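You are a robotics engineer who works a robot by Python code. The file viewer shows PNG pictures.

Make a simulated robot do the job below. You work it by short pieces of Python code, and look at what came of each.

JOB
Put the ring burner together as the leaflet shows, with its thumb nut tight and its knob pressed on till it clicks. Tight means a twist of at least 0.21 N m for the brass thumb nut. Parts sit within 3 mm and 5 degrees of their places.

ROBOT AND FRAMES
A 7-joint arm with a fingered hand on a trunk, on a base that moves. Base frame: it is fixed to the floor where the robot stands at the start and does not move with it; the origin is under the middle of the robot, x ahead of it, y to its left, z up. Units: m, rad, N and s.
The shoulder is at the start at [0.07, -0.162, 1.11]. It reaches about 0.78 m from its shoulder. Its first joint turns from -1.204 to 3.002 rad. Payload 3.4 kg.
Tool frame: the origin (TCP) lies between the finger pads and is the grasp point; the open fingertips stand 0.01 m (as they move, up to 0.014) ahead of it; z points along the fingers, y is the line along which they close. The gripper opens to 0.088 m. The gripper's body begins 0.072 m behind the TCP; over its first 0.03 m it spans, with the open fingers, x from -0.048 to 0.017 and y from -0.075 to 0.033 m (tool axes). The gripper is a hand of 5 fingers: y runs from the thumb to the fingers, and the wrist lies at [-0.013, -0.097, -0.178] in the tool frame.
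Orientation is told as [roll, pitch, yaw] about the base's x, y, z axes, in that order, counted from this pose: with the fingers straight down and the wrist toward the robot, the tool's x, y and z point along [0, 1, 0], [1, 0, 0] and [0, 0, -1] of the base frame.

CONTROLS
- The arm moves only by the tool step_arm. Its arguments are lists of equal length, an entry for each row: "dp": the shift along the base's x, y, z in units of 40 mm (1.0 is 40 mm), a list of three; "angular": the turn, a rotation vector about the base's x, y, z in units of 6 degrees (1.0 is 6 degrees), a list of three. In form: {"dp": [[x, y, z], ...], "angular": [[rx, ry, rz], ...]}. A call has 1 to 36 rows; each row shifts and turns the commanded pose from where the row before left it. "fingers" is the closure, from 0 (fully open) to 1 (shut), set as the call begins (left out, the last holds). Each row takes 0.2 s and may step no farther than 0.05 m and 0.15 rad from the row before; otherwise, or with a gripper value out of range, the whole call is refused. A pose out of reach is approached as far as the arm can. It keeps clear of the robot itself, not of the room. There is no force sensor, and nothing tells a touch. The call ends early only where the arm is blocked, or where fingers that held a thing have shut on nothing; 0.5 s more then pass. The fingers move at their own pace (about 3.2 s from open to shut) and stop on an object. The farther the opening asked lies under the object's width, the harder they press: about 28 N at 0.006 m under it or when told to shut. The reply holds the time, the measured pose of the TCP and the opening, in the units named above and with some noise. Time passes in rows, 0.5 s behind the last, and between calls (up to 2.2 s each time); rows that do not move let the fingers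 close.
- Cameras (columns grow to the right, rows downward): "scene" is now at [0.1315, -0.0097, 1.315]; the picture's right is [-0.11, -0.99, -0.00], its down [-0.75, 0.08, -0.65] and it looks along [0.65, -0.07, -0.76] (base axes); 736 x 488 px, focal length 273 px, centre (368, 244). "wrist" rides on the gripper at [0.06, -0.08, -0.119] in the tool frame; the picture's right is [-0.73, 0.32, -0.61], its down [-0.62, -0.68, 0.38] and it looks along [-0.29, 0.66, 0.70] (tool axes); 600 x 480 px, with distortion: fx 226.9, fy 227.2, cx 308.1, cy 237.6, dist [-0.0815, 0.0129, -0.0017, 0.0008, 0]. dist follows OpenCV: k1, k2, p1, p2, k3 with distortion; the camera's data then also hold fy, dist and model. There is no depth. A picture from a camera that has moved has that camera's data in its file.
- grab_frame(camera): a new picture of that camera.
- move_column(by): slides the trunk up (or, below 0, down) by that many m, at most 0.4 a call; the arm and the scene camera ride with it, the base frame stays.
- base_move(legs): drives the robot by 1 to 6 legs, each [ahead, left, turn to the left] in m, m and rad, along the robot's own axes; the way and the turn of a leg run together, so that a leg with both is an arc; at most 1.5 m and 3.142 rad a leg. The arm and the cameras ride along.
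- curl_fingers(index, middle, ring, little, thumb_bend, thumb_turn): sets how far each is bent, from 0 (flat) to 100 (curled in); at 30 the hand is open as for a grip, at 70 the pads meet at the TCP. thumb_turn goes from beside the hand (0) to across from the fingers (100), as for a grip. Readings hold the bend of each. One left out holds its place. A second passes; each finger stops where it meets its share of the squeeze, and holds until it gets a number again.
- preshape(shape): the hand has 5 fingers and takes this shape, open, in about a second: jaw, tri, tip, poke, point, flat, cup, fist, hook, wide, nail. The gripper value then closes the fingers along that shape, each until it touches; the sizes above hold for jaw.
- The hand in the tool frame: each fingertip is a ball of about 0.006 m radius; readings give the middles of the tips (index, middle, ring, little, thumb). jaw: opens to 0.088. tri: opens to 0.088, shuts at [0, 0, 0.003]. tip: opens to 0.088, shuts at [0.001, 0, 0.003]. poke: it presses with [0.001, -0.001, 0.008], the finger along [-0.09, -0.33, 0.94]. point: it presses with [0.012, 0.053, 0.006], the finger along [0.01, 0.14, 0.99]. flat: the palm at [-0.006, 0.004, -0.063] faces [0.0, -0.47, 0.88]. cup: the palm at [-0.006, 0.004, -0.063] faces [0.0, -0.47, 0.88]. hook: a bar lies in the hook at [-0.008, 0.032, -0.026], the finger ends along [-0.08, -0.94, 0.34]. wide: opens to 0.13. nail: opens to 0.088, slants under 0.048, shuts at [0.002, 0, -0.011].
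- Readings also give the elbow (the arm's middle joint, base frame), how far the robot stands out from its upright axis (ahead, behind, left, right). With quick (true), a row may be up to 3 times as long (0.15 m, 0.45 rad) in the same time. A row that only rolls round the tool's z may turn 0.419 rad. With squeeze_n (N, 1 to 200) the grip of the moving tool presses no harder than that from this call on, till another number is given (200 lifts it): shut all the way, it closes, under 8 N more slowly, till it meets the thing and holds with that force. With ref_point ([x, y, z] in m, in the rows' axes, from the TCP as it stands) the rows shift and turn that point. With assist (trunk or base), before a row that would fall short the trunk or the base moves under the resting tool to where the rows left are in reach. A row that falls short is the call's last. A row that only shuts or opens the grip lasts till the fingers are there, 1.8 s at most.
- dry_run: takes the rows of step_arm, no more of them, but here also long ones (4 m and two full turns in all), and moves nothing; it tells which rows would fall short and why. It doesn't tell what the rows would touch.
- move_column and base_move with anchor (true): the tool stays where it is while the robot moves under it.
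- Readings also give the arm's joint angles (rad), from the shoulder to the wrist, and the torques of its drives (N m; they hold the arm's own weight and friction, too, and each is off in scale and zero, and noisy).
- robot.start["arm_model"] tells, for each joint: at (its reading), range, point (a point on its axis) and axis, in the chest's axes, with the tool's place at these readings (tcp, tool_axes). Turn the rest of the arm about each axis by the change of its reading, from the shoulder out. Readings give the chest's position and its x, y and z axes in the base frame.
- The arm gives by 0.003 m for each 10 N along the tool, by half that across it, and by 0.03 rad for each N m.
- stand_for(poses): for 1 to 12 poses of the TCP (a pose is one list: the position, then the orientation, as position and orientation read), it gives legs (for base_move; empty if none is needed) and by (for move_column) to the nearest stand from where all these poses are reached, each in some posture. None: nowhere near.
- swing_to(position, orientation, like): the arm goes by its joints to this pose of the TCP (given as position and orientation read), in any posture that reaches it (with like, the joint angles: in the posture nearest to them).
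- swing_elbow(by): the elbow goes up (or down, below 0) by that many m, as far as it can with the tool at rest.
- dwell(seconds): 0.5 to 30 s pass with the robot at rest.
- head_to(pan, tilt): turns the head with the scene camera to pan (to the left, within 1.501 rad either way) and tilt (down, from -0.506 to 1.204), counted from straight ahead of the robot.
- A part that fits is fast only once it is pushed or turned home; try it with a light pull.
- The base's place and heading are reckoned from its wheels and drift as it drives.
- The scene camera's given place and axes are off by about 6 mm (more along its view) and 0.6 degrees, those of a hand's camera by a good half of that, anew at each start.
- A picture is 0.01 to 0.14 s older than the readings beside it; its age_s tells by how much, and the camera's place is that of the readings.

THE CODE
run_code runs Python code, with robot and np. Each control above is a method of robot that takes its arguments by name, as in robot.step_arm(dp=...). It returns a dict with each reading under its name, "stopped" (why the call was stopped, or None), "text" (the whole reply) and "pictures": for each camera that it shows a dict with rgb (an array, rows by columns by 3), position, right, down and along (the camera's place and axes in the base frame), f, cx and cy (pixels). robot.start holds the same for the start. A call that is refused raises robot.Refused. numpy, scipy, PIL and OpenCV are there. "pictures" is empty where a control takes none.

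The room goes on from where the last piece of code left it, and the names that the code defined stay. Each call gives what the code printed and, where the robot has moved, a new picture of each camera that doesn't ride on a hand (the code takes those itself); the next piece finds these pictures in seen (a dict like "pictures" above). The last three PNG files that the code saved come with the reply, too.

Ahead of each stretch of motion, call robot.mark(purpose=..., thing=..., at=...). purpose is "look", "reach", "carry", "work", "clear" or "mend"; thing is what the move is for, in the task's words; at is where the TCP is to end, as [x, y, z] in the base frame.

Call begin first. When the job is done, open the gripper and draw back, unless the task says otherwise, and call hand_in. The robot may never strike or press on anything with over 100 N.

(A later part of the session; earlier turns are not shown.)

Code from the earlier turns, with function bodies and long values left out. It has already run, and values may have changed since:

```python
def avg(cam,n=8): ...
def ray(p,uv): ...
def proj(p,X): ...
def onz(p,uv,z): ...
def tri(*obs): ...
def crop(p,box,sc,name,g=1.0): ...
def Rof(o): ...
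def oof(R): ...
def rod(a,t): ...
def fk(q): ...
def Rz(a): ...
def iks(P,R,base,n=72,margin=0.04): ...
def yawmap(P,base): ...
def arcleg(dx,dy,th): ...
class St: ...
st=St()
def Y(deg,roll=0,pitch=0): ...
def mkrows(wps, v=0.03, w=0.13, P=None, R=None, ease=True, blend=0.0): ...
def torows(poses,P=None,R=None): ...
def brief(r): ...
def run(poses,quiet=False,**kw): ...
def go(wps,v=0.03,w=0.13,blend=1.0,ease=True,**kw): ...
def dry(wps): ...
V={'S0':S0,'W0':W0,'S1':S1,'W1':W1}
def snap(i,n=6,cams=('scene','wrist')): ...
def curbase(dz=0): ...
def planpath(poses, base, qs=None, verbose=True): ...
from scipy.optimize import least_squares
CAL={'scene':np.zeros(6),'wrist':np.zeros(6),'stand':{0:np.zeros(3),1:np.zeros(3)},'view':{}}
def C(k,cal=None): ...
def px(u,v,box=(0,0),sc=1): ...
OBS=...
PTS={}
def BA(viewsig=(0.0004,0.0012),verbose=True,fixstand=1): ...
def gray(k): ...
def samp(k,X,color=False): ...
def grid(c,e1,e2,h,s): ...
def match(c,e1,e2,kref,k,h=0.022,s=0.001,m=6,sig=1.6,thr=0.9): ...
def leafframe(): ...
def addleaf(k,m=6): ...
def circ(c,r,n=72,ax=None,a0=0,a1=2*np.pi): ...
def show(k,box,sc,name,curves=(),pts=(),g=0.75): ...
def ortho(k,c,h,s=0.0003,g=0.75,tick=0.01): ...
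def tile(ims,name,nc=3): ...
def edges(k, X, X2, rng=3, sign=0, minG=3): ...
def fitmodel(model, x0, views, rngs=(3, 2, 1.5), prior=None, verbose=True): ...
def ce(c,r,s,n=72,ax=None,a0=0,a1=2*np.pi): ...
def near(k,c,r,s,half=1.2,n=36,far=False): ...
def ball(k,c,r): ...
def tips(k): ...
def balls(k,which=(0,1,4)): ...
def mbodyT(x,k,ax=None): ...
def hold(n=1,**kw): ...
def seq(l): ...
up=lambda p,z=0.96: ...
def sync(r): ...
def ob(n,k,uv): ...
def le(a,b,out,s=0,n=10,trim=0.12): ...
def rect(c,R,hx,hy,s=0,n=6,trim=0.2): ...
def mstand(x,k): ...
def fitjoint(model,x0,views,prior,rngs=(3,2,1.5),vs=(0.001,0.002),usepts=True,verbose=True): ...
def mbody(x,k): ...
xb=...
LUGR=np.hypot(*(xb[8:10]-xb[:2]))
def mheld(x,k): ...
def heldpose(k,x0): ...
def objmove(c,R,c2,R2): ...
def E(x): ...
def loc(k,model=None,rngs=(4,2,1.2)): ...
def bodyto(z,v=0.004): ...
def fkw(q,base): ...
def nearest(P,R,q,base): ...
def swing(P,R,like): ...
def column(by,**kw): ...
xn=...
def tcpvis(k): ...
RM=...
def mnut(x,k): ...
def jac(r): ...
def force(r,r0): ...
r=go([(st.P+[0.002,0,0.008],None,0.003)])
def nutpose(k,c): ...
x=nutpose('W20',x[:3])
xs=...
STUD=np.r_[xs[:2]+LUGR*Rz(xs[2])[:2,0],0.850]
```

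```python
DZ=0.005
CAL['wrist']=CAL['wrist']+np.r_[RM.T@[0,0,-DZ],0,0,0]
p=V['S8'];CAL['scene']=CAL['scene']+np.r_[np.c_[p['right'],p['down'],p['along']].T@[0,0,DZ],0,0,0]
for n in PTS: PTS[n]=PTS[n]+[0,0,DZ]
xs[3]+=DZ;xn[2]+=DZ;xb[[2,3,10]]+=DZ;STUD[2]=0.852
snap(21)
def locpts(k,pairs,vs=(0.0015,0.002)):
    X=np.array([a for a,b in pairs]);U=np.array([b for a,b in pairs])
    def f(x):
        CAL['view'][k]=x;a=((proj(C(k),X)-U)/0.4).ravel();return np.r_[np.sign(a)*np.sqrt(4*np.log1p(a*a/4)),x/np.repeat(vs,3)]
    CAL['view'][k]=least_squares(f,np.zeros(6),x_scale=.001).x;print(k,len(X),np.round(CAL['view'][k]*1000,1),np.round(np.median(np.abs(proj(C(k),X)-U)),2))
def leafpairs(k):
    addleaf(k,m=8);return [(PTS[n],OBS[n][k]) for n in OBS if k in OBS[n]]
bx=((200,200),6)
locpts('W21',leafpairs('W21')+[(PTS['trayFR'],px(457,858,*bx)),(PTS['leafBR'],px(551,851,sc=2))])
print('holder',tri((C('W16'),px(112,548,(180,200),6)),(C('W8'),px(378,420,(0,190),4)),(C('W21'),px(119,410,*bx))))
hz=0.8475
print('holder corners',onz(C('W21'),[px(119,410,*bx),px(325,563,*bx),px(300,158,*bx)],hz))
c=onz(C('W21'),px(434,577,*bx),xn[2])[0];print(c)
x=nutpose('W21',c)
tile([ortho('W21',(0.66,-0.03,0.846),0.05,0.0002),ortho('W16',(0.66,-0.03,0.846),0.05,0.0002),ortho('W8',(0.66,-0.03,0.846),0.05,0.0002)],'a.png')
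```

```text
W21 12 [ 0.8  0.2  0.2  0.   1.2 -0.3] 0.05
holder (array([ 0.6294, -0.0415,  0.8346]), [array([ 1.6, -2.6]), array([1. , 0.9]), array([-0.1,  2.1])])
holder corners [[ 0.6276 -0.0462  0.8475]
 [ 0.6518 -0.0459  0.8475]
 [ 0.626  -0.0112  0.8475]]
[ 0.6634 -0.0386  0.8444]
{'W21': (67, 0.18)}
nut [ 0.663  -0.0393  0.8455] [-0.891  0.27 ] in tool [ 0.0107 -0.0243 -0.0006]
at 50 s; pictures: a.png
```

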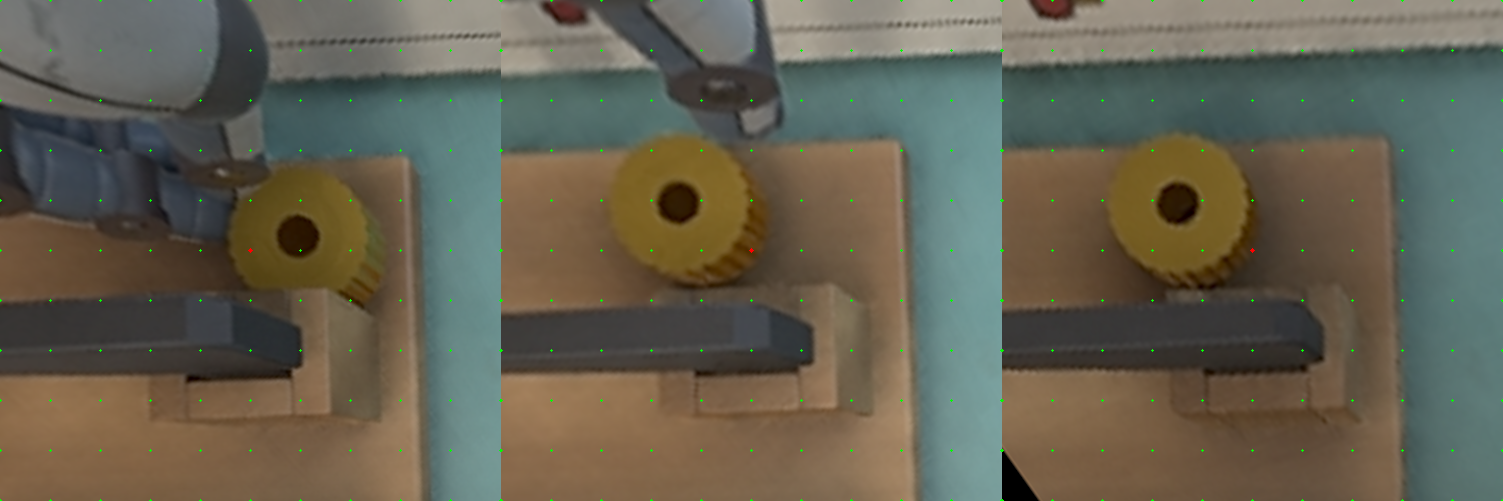

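```python
robot.mark(purpose='mend',thing='thumb nut',at=[0.6635,-0.039,0.8425])
r=go([(st.P+[0.001,0.002,0.021],None,0.008)])
r=go([((0.6635,-0.0392,0.866),Y(82),0.004)],fingers=0.52,squeeze_n=8);print(r['fingertips'])
r=go([((0.6635,-0.0392,0.856),Y(82),0.005)]);print(r['fingertips'],r['joint torques'])
snap(22);locpts('W22',leafpairs('W22'));x=nutpose('W22',x[:3])
show('W22',(200,180,400,380),5,'a.png',balls('W22'))
```

```text
t 50.6 P [0.6718, -0.0142, 0.8447] err mm [ -1.4  -1.7 -21.8] ori [ 0.   0.  92.2] w 0.0 stop stopped in row 1: the held thing left the tool; the commanded pose is now the measured one
clock: 50.6
position: [0.6718, -0.0142, 0.8447]
orientation: [0.0, 0.0, 1.61]
grip_width: 0.0
shape: tri
bend: [74.0, 72.0, 100.0, 100.0, 65.0, 100.0]
fingertips: [[0.0053, -0.0062, 0.0003], [-0.0076, -0.0012, 0.0029], [-0.0208, -0.0039, -0.0545], [-0.0314, -0.0056, -0.0601], [-0.0024, -0.005, -0.0009]]
joint angles: [1.218, 0.52, -1.695, 1.126, 1.991, -0.717, -1.004]
joint torques: [13.61, 0.47, 3.78, 0.0, 0.12, 0.34, 0.02]
elbow: [0.5266, -0.2882, 1.128]
joints allow a turn about the tool's z of: [0.175, -0.524]
trunk travel left (down, up): [-0.716, 0.224]
robot x, y, heading: [0.1207, -0.1142, 0.305]
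stands out: [0.61, 0.261, 0.261, 0.36]
chest position: [0.1241, -0.1146, 1.2305]
chest axes: [[0.9541, 0.2996, -0.0012], [-0.2996, 0.9541, 0.0015], [0.0016, -0.001, 1.0]]
head pan, tilt: [-0.497, 0.901]
stopped in row 1: the held thing left the tool; the commanded pose is now the measured one
t 53.0 P [0.6626, -0.0399, 0.868] err mm [-0.9 -0.7  2. ] ori [-0.5 -0.4 82. ] w 0.0429 stop None
[[0.0068, 0.0271, 0.0045], [-0.0084, 0.0266, 0.003], [-0.021, -0.0057, -0.0458], [-0.0305, -0.0079, -0.0523], [-0.0003, -0.027, 0.0021]]
t 53.8 P [0.6649, -0.0396, 0.8588] err mm [ 1.4 -0.4  2.8] ori [-0.3 -0.2 81.9] w 0.0429 stop None
[[0.0068, 0.0271, 0.0045], [-0.0084, 0.0266, 0.003], [-0.021, -0.0057, -0.0458], [-0.0305, -0.0079, -0.0523], [-0.0003, -0.027, 0.0021]] [12.26, 0.71, 4.35, -0.16, 0.08, 0.53, -0.04]
W22 15 [ 0.5 -0.8 -0.  -0.   0.   0.4] 0.05
{'W22': (11, 0.51)}
nut [ 0.6458 -0.0615  0.8785] [29.7229 17.0964] in tool [ 0.0159 -0.0238 -0.0209]
at 54 s; pictures: scene, a.png
```

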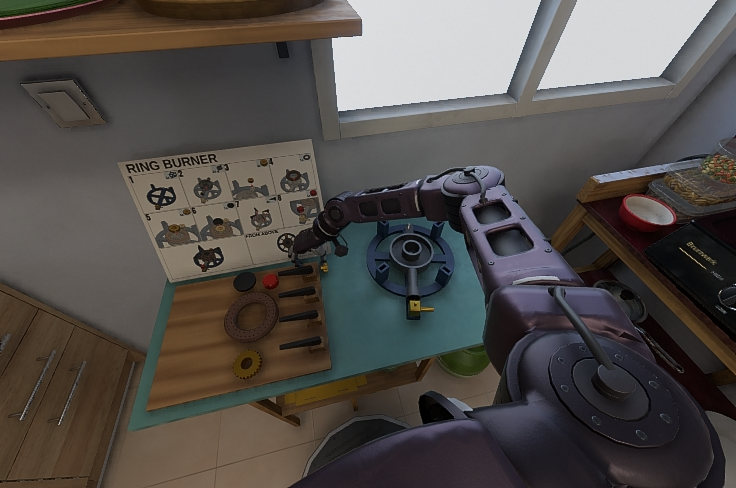

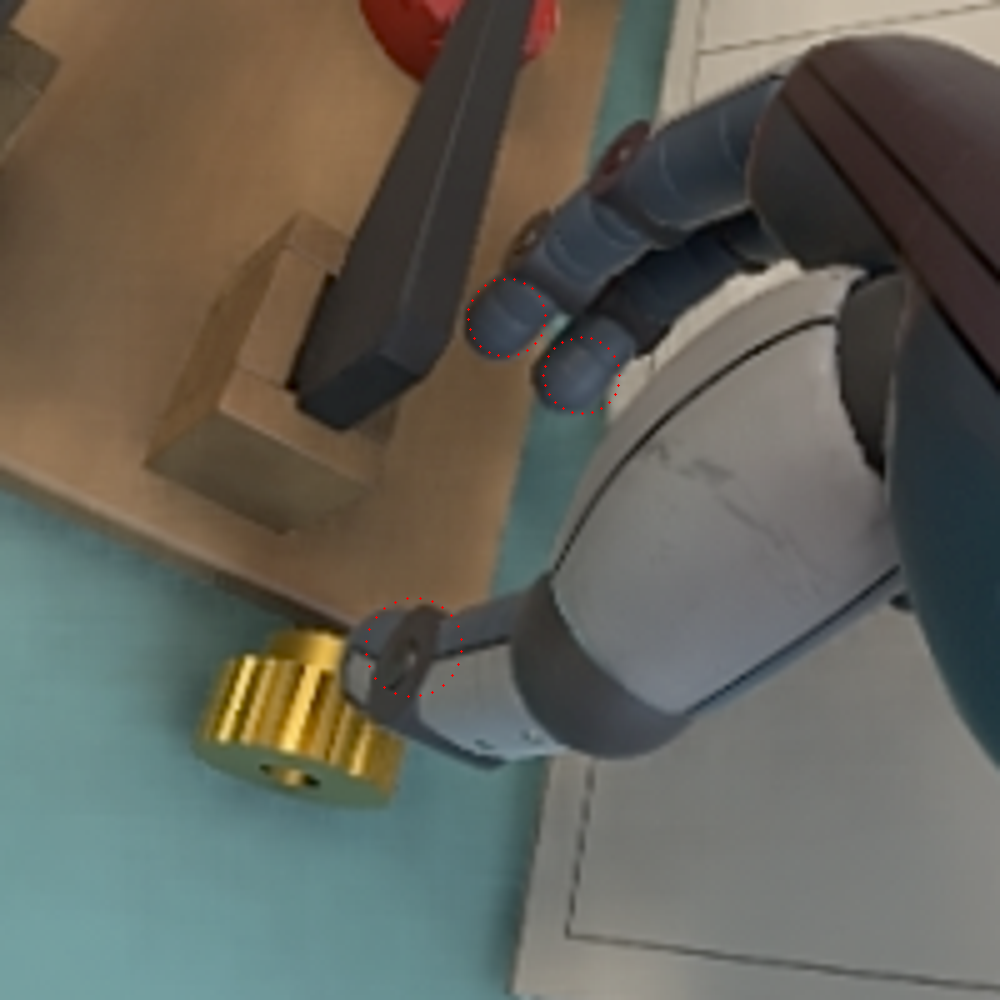

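```python
class Stop(Exception): pass
def run(poses,quiet=False,**kw):
    for i in range(0,len(poses),36):
        ch=poses[i:i+36]; dp,an=torows(ch)
        r=robot.step_arm(dp=dp,angular=an,**kw); st.r=r
        st.P,st.R=ch[-1][0].copy(),ch[-1][1].copy()
        if not quiet or r['stopped']: brief(r)
        if r['stopped']:
            st.P=np.array(r['position']); st.R=Rof(r['orientation']); raise Stop(r['text'])
    return r
print(tcpvis('W22')[0],st.P)
st.P=st.P+[0.0003,-0.0004,0.0018]
ZT=0.817
bx=((200,180),5)
c=onz(C('W22'),px(291,774,*bx),ZT+0.014)[0];print(c)
def axR(a):
    a=np.array(a,float);a/=np.linalg.norm(a);u=np.cross(a,[0,0,1.]) if abs(a[2])<0.95 else np.cross(a,[1,0,0.]);u/=np.linalg.norm(u);return np.c_[u,np.cross(a,u),a]
def lying(c,yaw):
    a=np.array([np.cos(yaw),np.sin(yaw),0]);R=axR(a);c=np.array(c)
    return [circ(c,0.014,60,R),circ(c,0.0042,24,R),circ(c-0.012*a,0.014,60,R),circ(c-0.019*a,0.008,40,R)]
cu=lying(c,np.radians(-90))
show('W22',(225,285,300,355),13,'a.png',cu)
show('S22',(305,250,345,285),20,'b.png',cu)
show('S22',(260,190,380,290),9,'c.png')
```

```text
[ 0.665  -0.04    0.8578] [ 0.6635 -0.0392  0.856 ]
[ 0.6625 -0.0802  0.831 ]
at 54 s; pictures: a.png, b.png, c.png
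```

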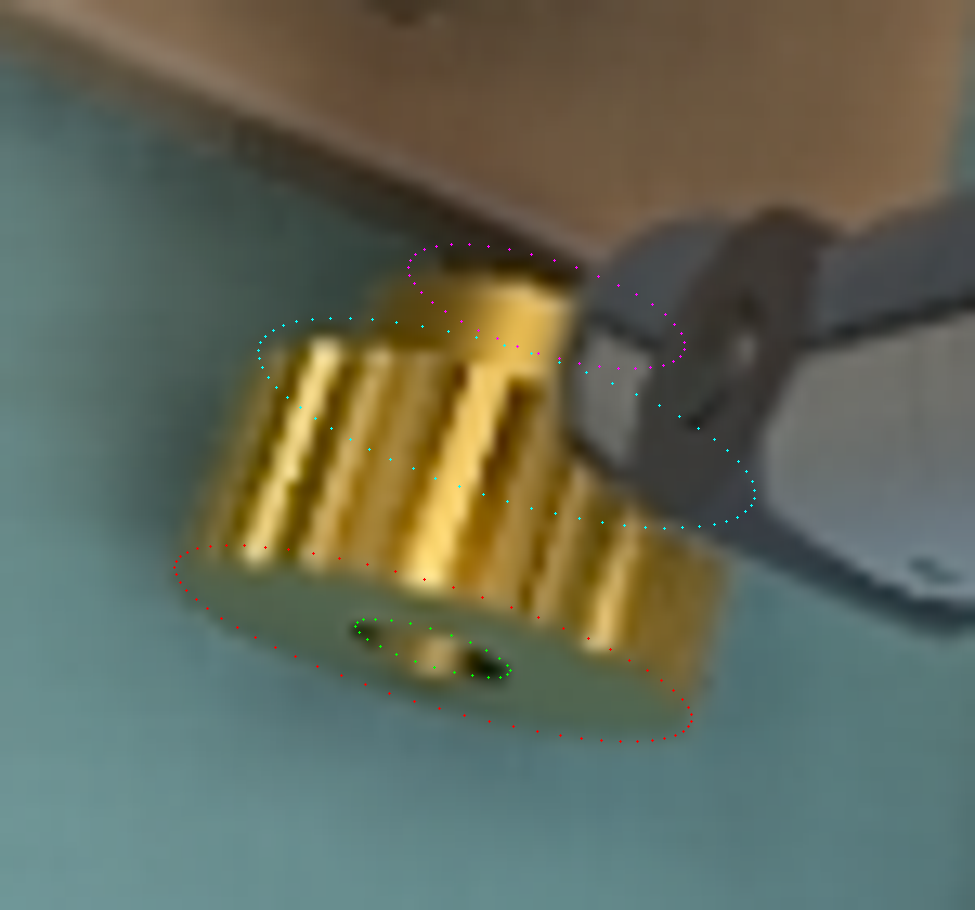

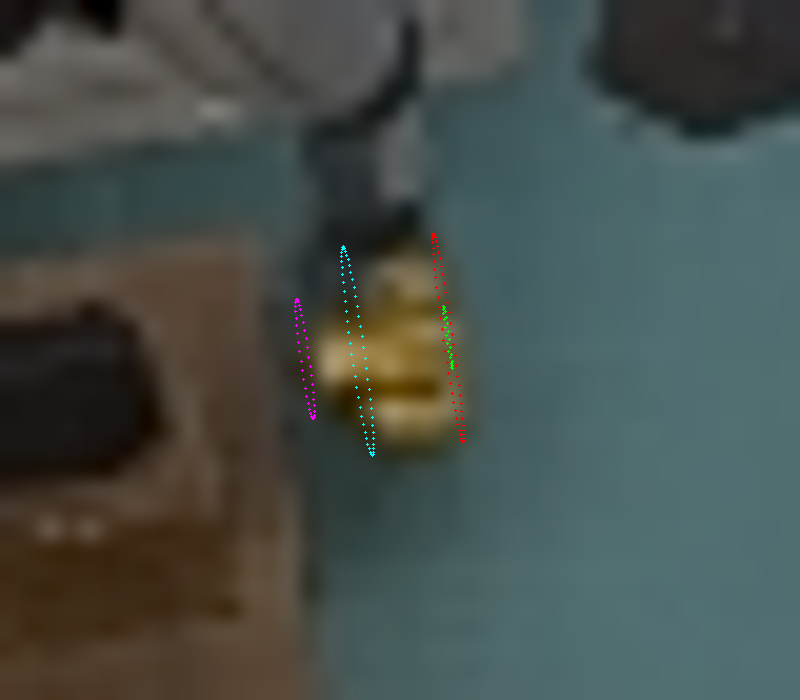

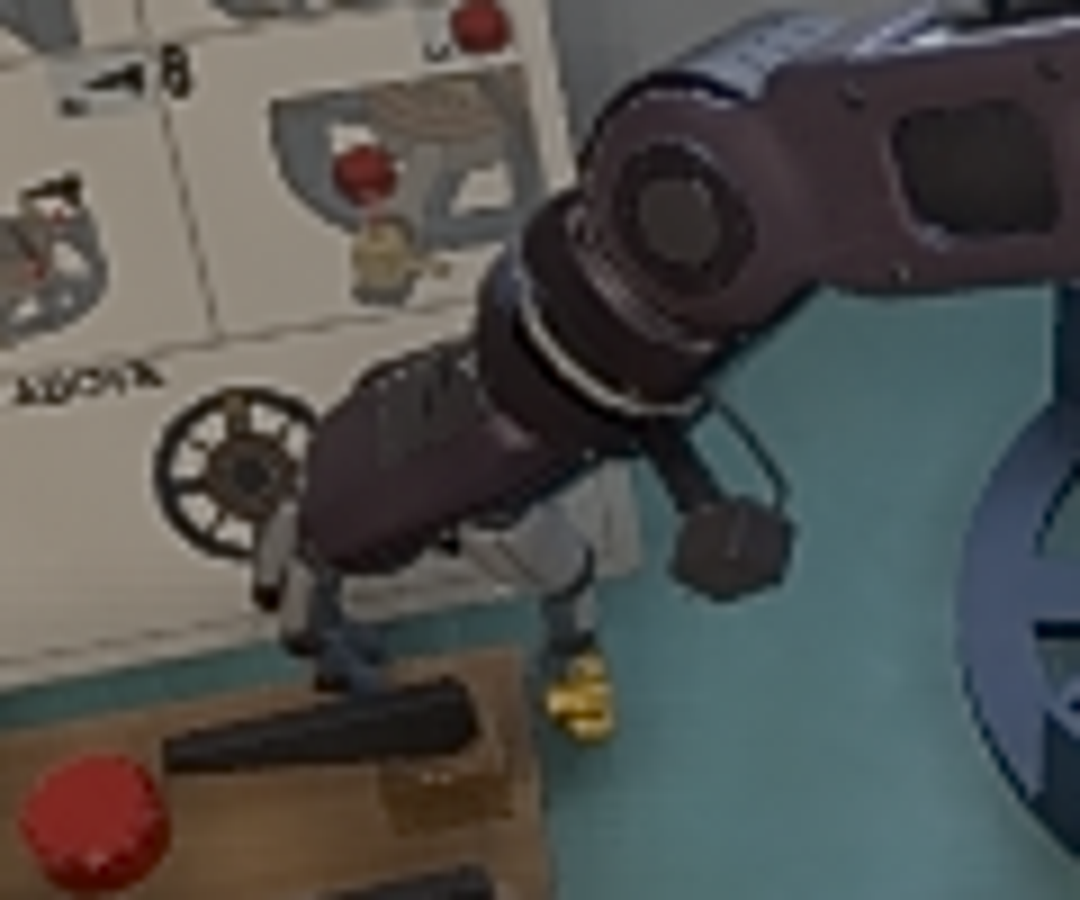

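```python
Rg=Y(3,40);G=np.array([0.6617,-0.0755,0.832])-0.003*Rg[:,2]
dry([((0.665,-0.05,0.90),Y(75)),((0.655,-0.10,0.90),Y(40,20)),(G-0.04*Rg[:,2],Rg),(G,Rg),(G+[0,-0.01,0.03],Rg),((0.64,-0.12,0.88),Y(30,0)),((0.64,-0.125,0.835),Y(50,-42)),((0.64,-0.125,0.85),Y(60,0))])
```

```text
every row is in reach
fingertips at the last pose, as now bent (base frame): [[0.647, -0.099, 0.845], [0.66, -0.107, 0.846], [0.655, -0.142, 0.895], [0.663, -0.147, 0.901], [0.626, -0.15, 0.847]]
at 54 s; pictures: scene
```

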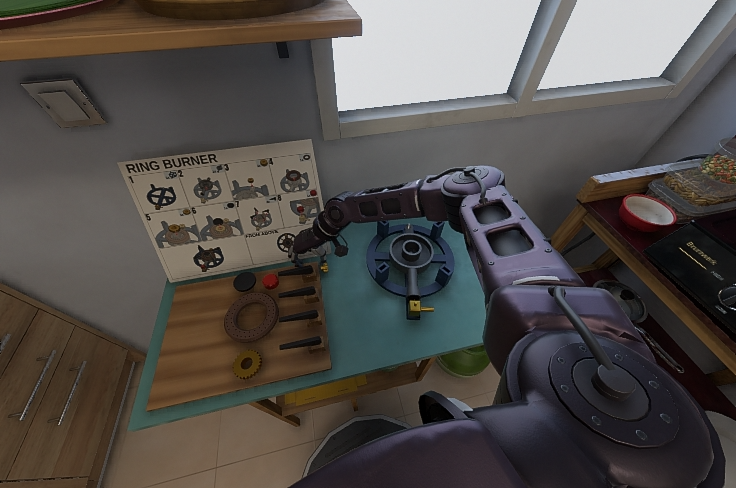

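```python
robot.mark(purpose='mend',thing='thumb nut',at=[float(v) for v in G])
r=go([((0.667,-0.043,0.885),Y(80),0.015),((0.662,-0.085,0.905),Y(62,8))])
st.r=robot.preshape(shape='tip');print(st.r['fingertips'],st.r['bend'],st.r['position'])
r=go([((0.658,-0.105,0.89),Y(25,30)),(G-0.04*Rg[:,2],Rg)],fingers=0.5);print(r['fingertips'],r['joint angles'])
snap(23);locpts('W23',leafpairs('W23'));print(tcpvis('W23')[0],st.P)
cu=lying((0.662,-0.081,0.832),np.radians(-87))
show('W23',(0,0,600,480),2.2,'a.png',cu+balls('W23'))
show('S23',(270,190,420,310),7,'c.png')
```

```text
t 55.4 P [0.662, -0.0854, 0.9037] err mm [ 0.  -0.4 -1.3] ori [ 7.8 -0.1 62. ] w 0.0429 stop None
[[-0.0002, 0.0489, 0.0016], [-0.0078, -0.003, -0.0374], [-0.021, -0.0057, -0.0458], [-0.0305, -0.0079, -0.0523], [-0.0001, -0.0506, 0.0009]] [31.0, 91.0, 95.0, 96.0, 33.0, 98.0] [0.6619, -0.0852, 0.9033]
t 58.8 P [0.662, -0.1028, 0.863] err mm [-1.1  0.3 -1.9] ori [40.   0.1  2.9] w 0.0436 stop None
[[-0.0003, 0.0272, 0.0032], [-0.0072, -0.0028, -0.0396], [-0.0205, -0.0067, -0.0471], [-0.0304, -0.0077, -0.0524], [0.0004, -0.0289, 0.0034]] [0.712, 0.976, -1.253, 1.756, 0.394, -0.457, 1.745]
W23 16 [ 1.3  0.4 -1.   0.7  0.6 -0.8] 0.07
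[ 0.6623 -0.1051  0.8642] [ 0.6631 -0.1031  0.8649]
at 59 s; pictures: scene, a.png, c.png
```

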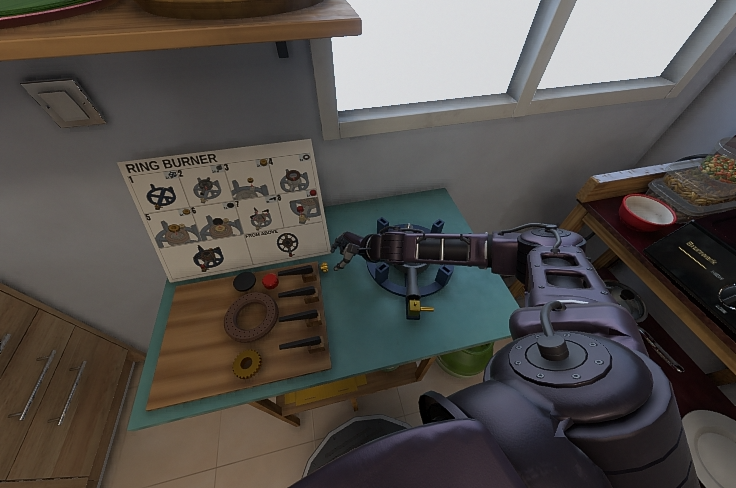

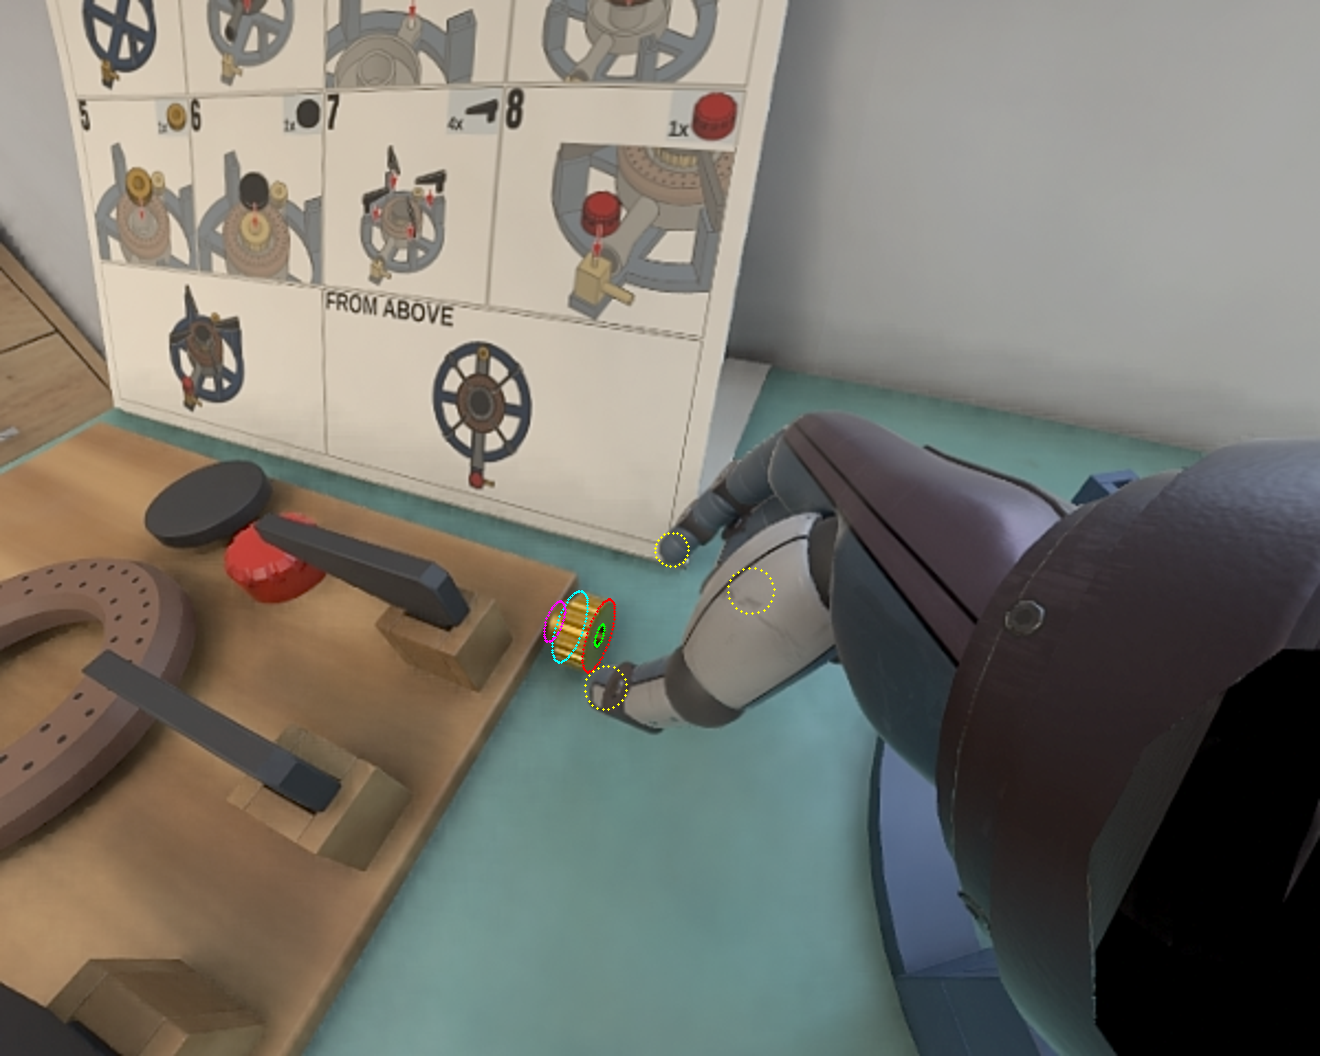

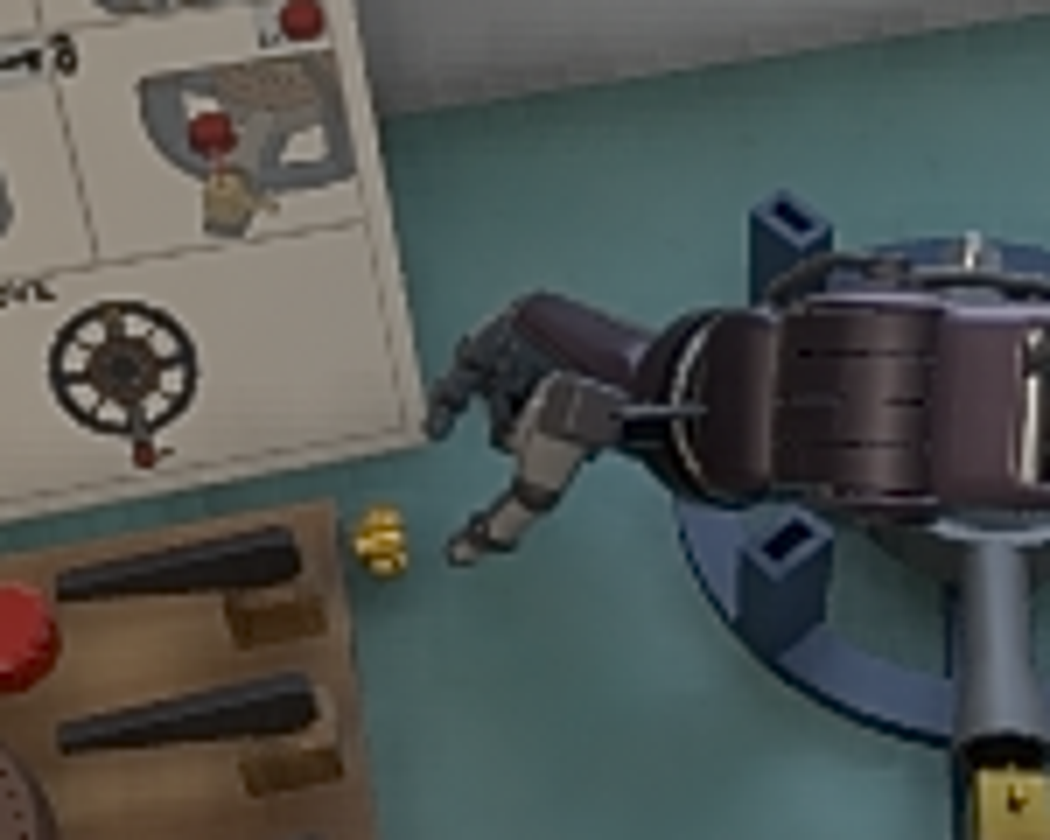

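```python
r=go([(G+[0.0008,0.0017,0.0008],Rg,0.008)]);print(r['joint torques'],V['W23']['r']['joint torques'])
snap(24);locpts('W24',leafpairs('W24'));print(tcpvis('W24')[0],G)
def tipsv(k):
    P,R=tcpvis('W'+k[1:]);return P+np.array(V[k]['r']['fingertips'])@R.T
tips=tipsv
show('W24',(240,210,360,340),8,'a.png',cu+balls('W24'))
show('S24',(295,235,365,300),12,'c.png')
```

```text
t 60.5 P [0.6625, -0.0758, 0.8336] err mm [-0.1 -0.1 -1.5] ori [39.9  0.1  3. ] w 0.0436 stop None
[8.45, 3.7, 4.24, 1.53, -0.31, 0.45, 0.01] [8.13, 3.92, 4.47, 1.27, -0.31, 0.45, 0.0]
W24 10 [ 1.6  1.1 -0.8  1.2 -0.  -1.4] 0.13
[ 0.6625 -0.0777  0.8341] [ 0.6618 -0.0774  0.8343]
at 60 s; pictures: scene, a.png, c.png
```

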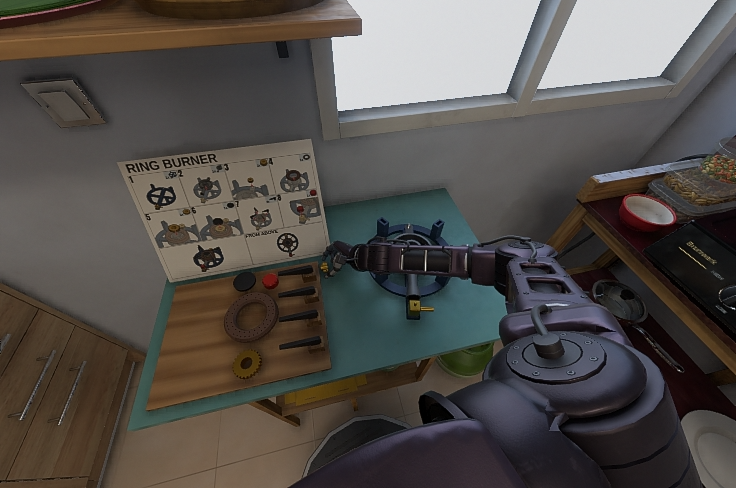

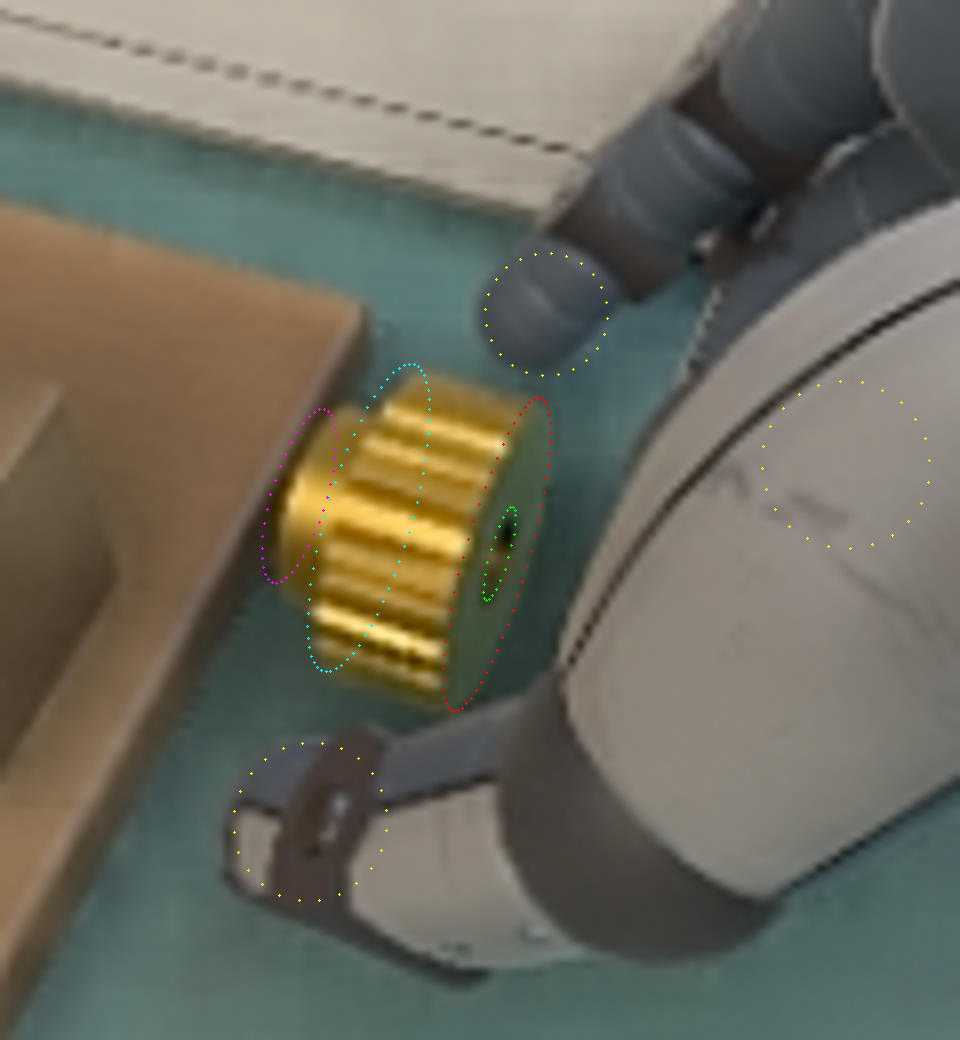

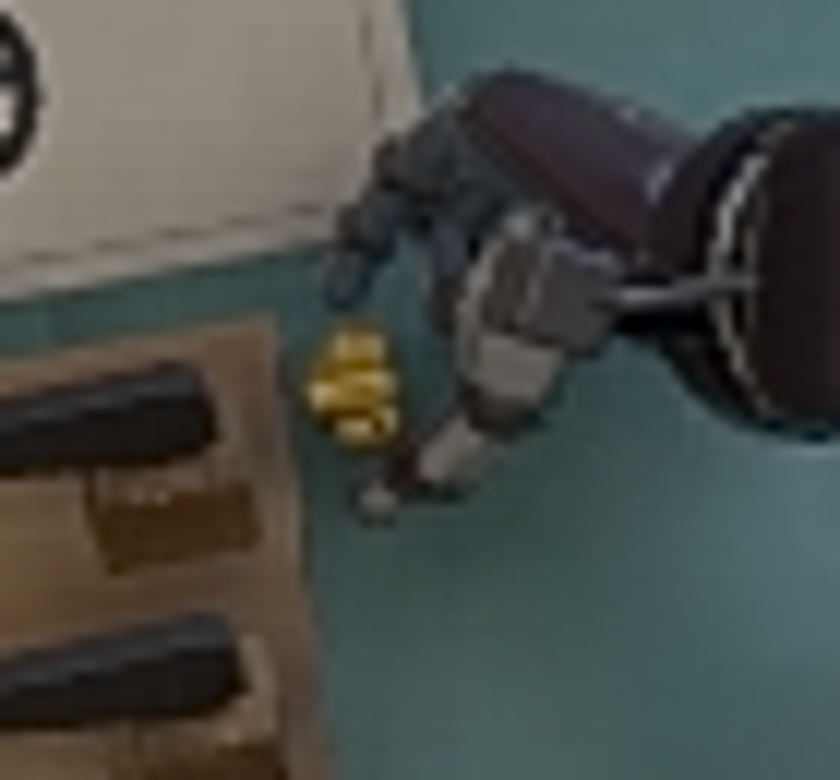

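```python
r=hold(1,fingers=1.0,squeeze_n=6);print(r['fingertips'],r['bend'])
snap(25);CAL['view']['W25']=CAL['view']['W24']
show('W25',(240,210,360,340),8,'a.png',balls('W25'))
show('S25',(295,235,365,300),12,'c.png')
```

```text
t 62.2 P [0.6624, -0.076, 0.8334] err mm [-0.2 -0.3 -1.7] ori [39.9  0.1  3. ] w 0.0219 stop None
[[0.0004, 0.0164, 0.003], [-0.0074, -0.0027, -0.0454], [-0.0204, -0.0053, -0.0501], [-0.0301, -0.0072, -0.0554], [0.0001, -0.018, 0.002]] [61.0, 97.0, 98.0, 99.0, 60.0, 100.0]
at 62 s; pictures: scene, a.png, c.png
```

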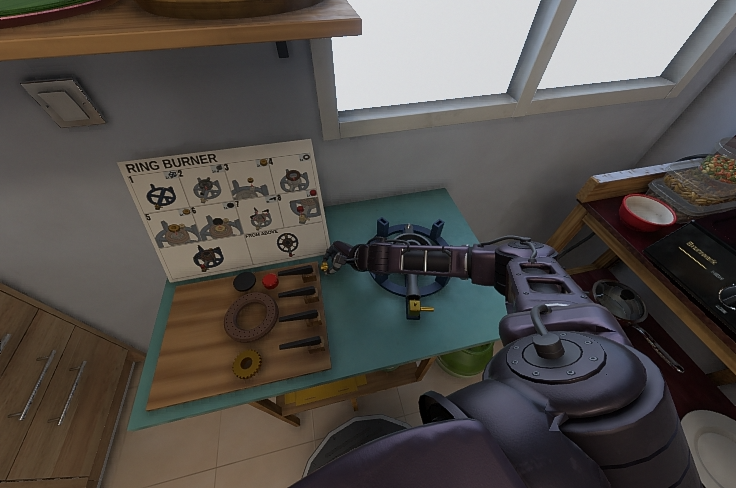

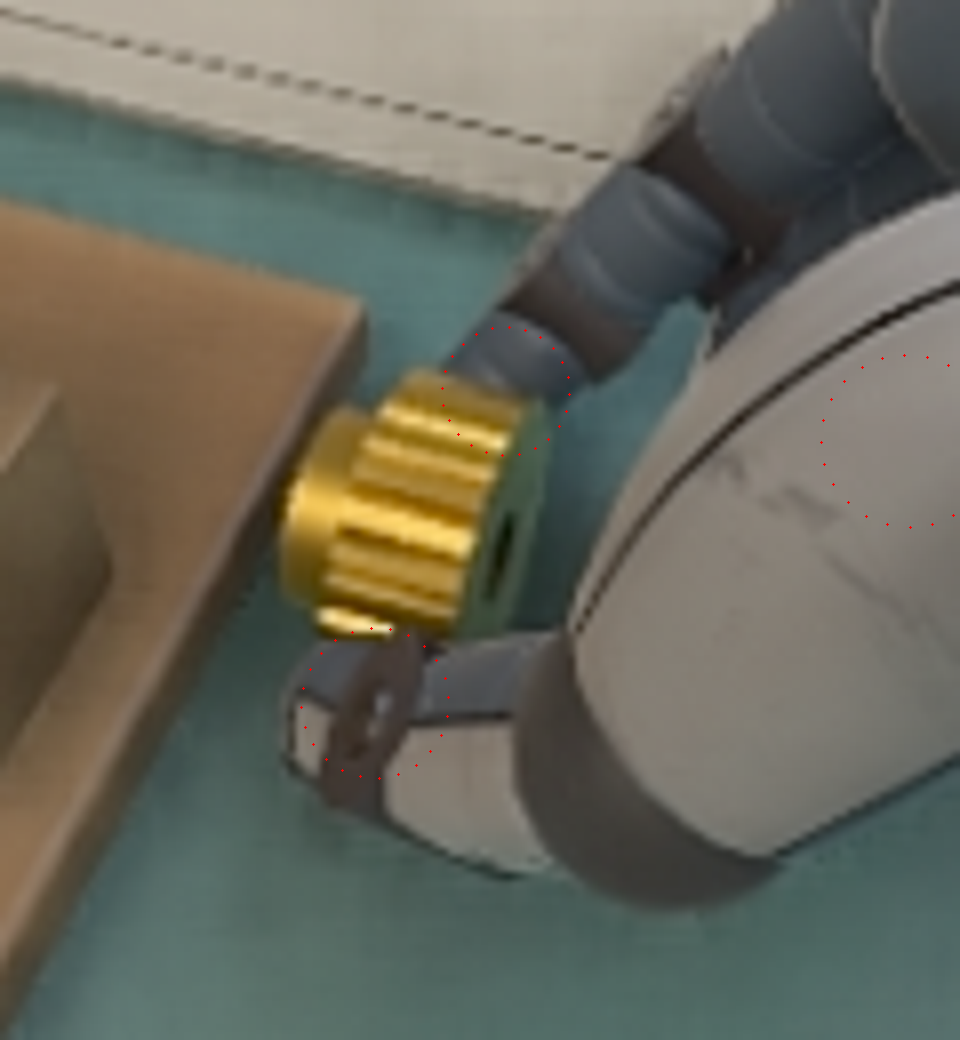

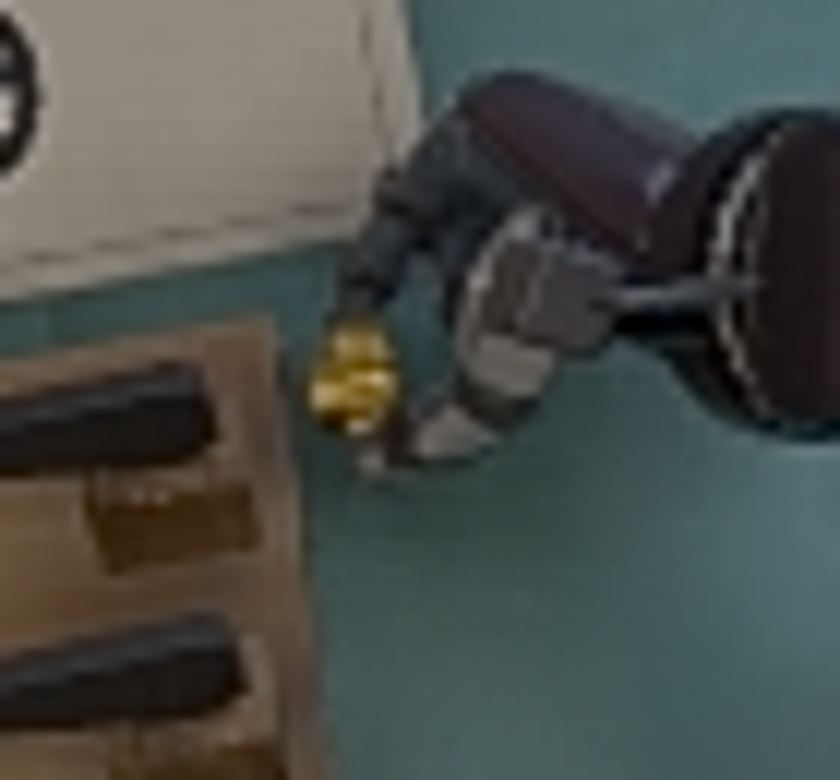

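```python
robot.mark(purpose='mend',thing='thumb nut',at=[0.65,-0.135,0.831])
r=go([(st.P+[0,-0.008,0.01],None,0.006),((0.65,-0.12,0.847),Y(30,0)),((0.65,-0.135,0.843),Y(55,-45))],w=0.11);print(r['fingertips'],r['joint angles'])
snap(26);locpts('W26',leafpairs('W26'));print(tcpvis('W26')[0],st.P)
P,R=tcpvis('W26');c=P+0.003*R[:,2]+[0,0,0.0055]
show('W26',(240,210,360,340),8,'a.png',[circ(c,0.014),circ(c,0.0042,24),circ(c-[0,0,0.0115],0.014),circ(c-[0,0,0.0175],0.0085)])
show('S26',(270,190,420,340),7,'c.png')
```

```text
t 66.4 P [0.6511, -0.1342, 0.8428] err mm [ 1.1  0.8 -0.2] ori [-45.   -0.2  54.6] w 0.0203 stop None
[[0.0004, 0.0164, 0.003], [-0.007, -0.0019, -0.0488], [-0.0209, -0.0042, -0.0549], [-0.0306, -0.0051, -0.0585], [0.0005, -0.0178, 0.0028]] [1.052, 0.78, -1.862, 1.913, -0.112, -1.223, 0.853]
W26 20 [-0.1  0.5 -0.   0.3 -1.8  3.5] 0.09
[ 0.6501 -0.1344  0.8419] [ 0.65  -0.135  0.843]
at 66 s; pictures: scene, a.png, c.png
```

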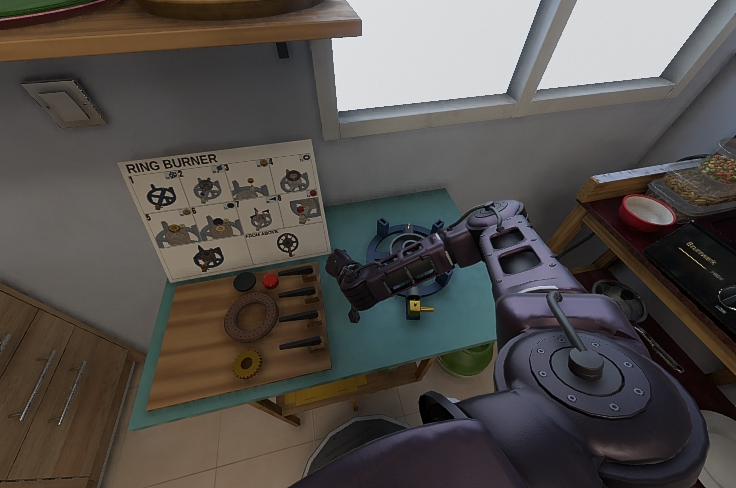

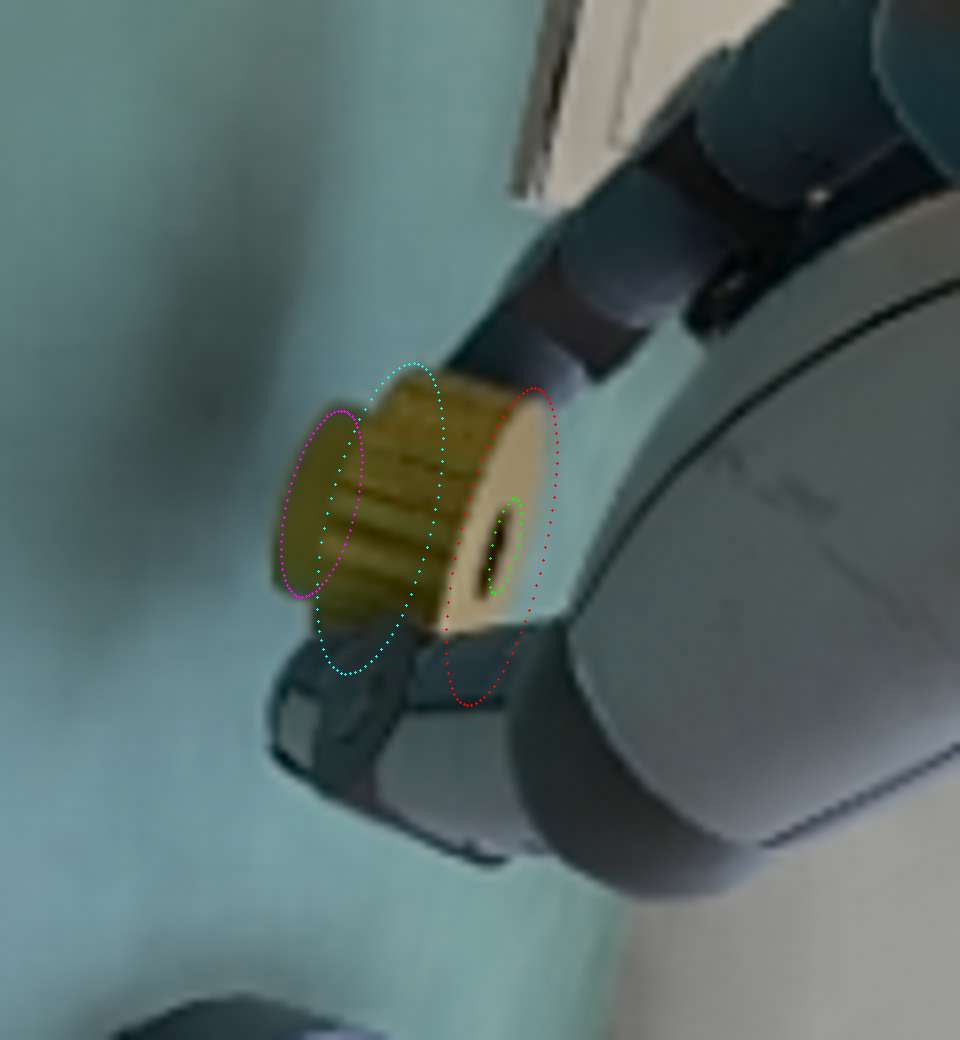

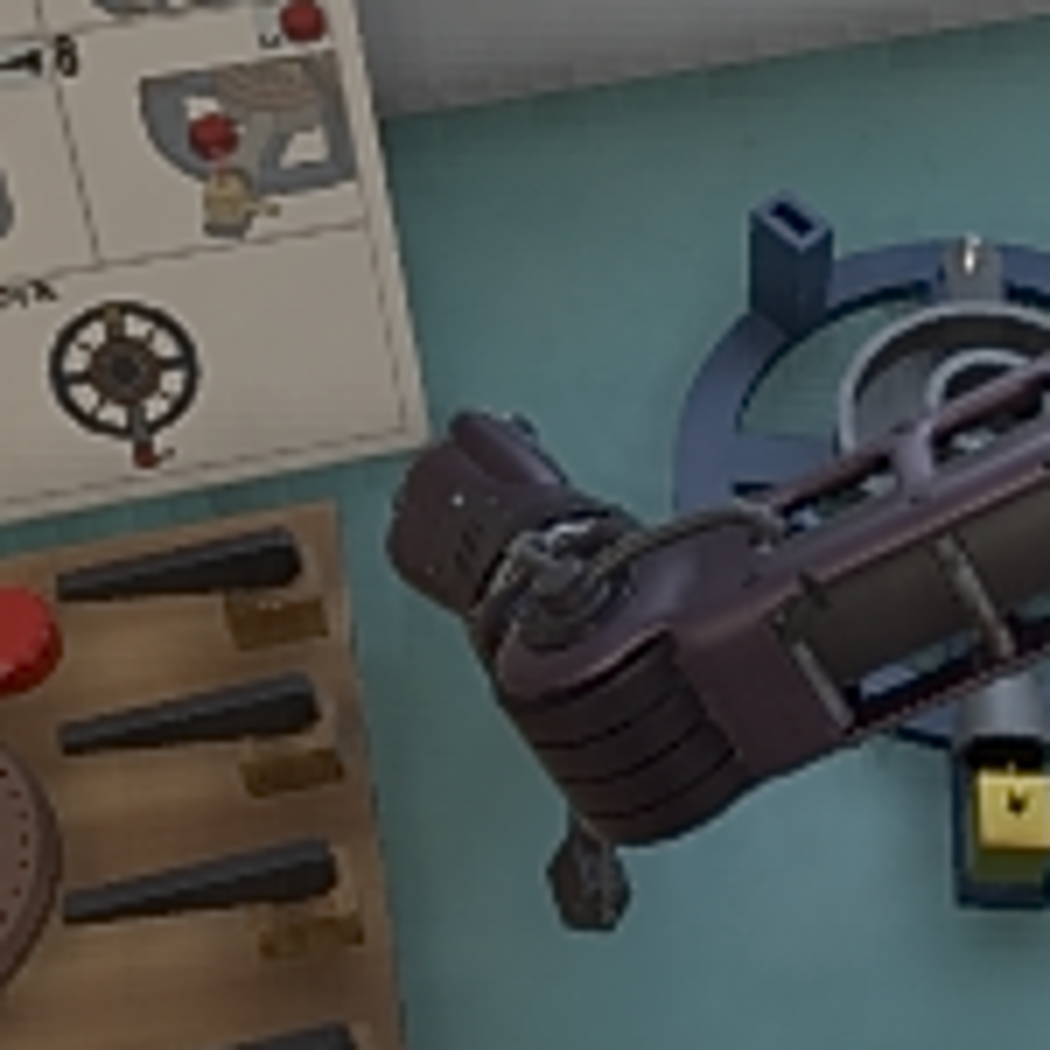

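```python
r=go([((0.65,-0.135,0.8335),Y(55,-49),0.003)]);print(r['joint torques'],V['W26']['r']['joint torques'])
snap(27,cams=('wrist',))
r=hold(1,fingers=0.5);print(r['fingertips'])
snap(28)
tile([show(k,(230,200,370,350),5,None) for k in ('W27','W28')],'a.png')
```

```text
t 67.9 P [0.6497, -0.1354, 0.8328] err mm [-0.3 -0.4 -0.7] ori [-49.    0.2  54.8] w 0.0202 stop None
[9.19, 2.32, 3.17, 0.29, -0.21, -0.11, -0.03] [9.24, 1.04, 3.55, 1.24, -0.69, -0.22, -0.06]
t 69.4 P [0.6508, -0.1357, 0.8318] err mm [ 0.8 -0.7 -1.7] ori [-49.    0.3  54.8] w 0.0449 stop None
[[0.0003, 0.028, 0.004], [-0.0066, -0.0035, -0.0394], [-0.021, -0.0056, -0.0475], [-0.0306, -0.0065, -0.0535], [0.0001, -0.0291, 0.0033]]
at 69 s; pictures: scene, a.png
```

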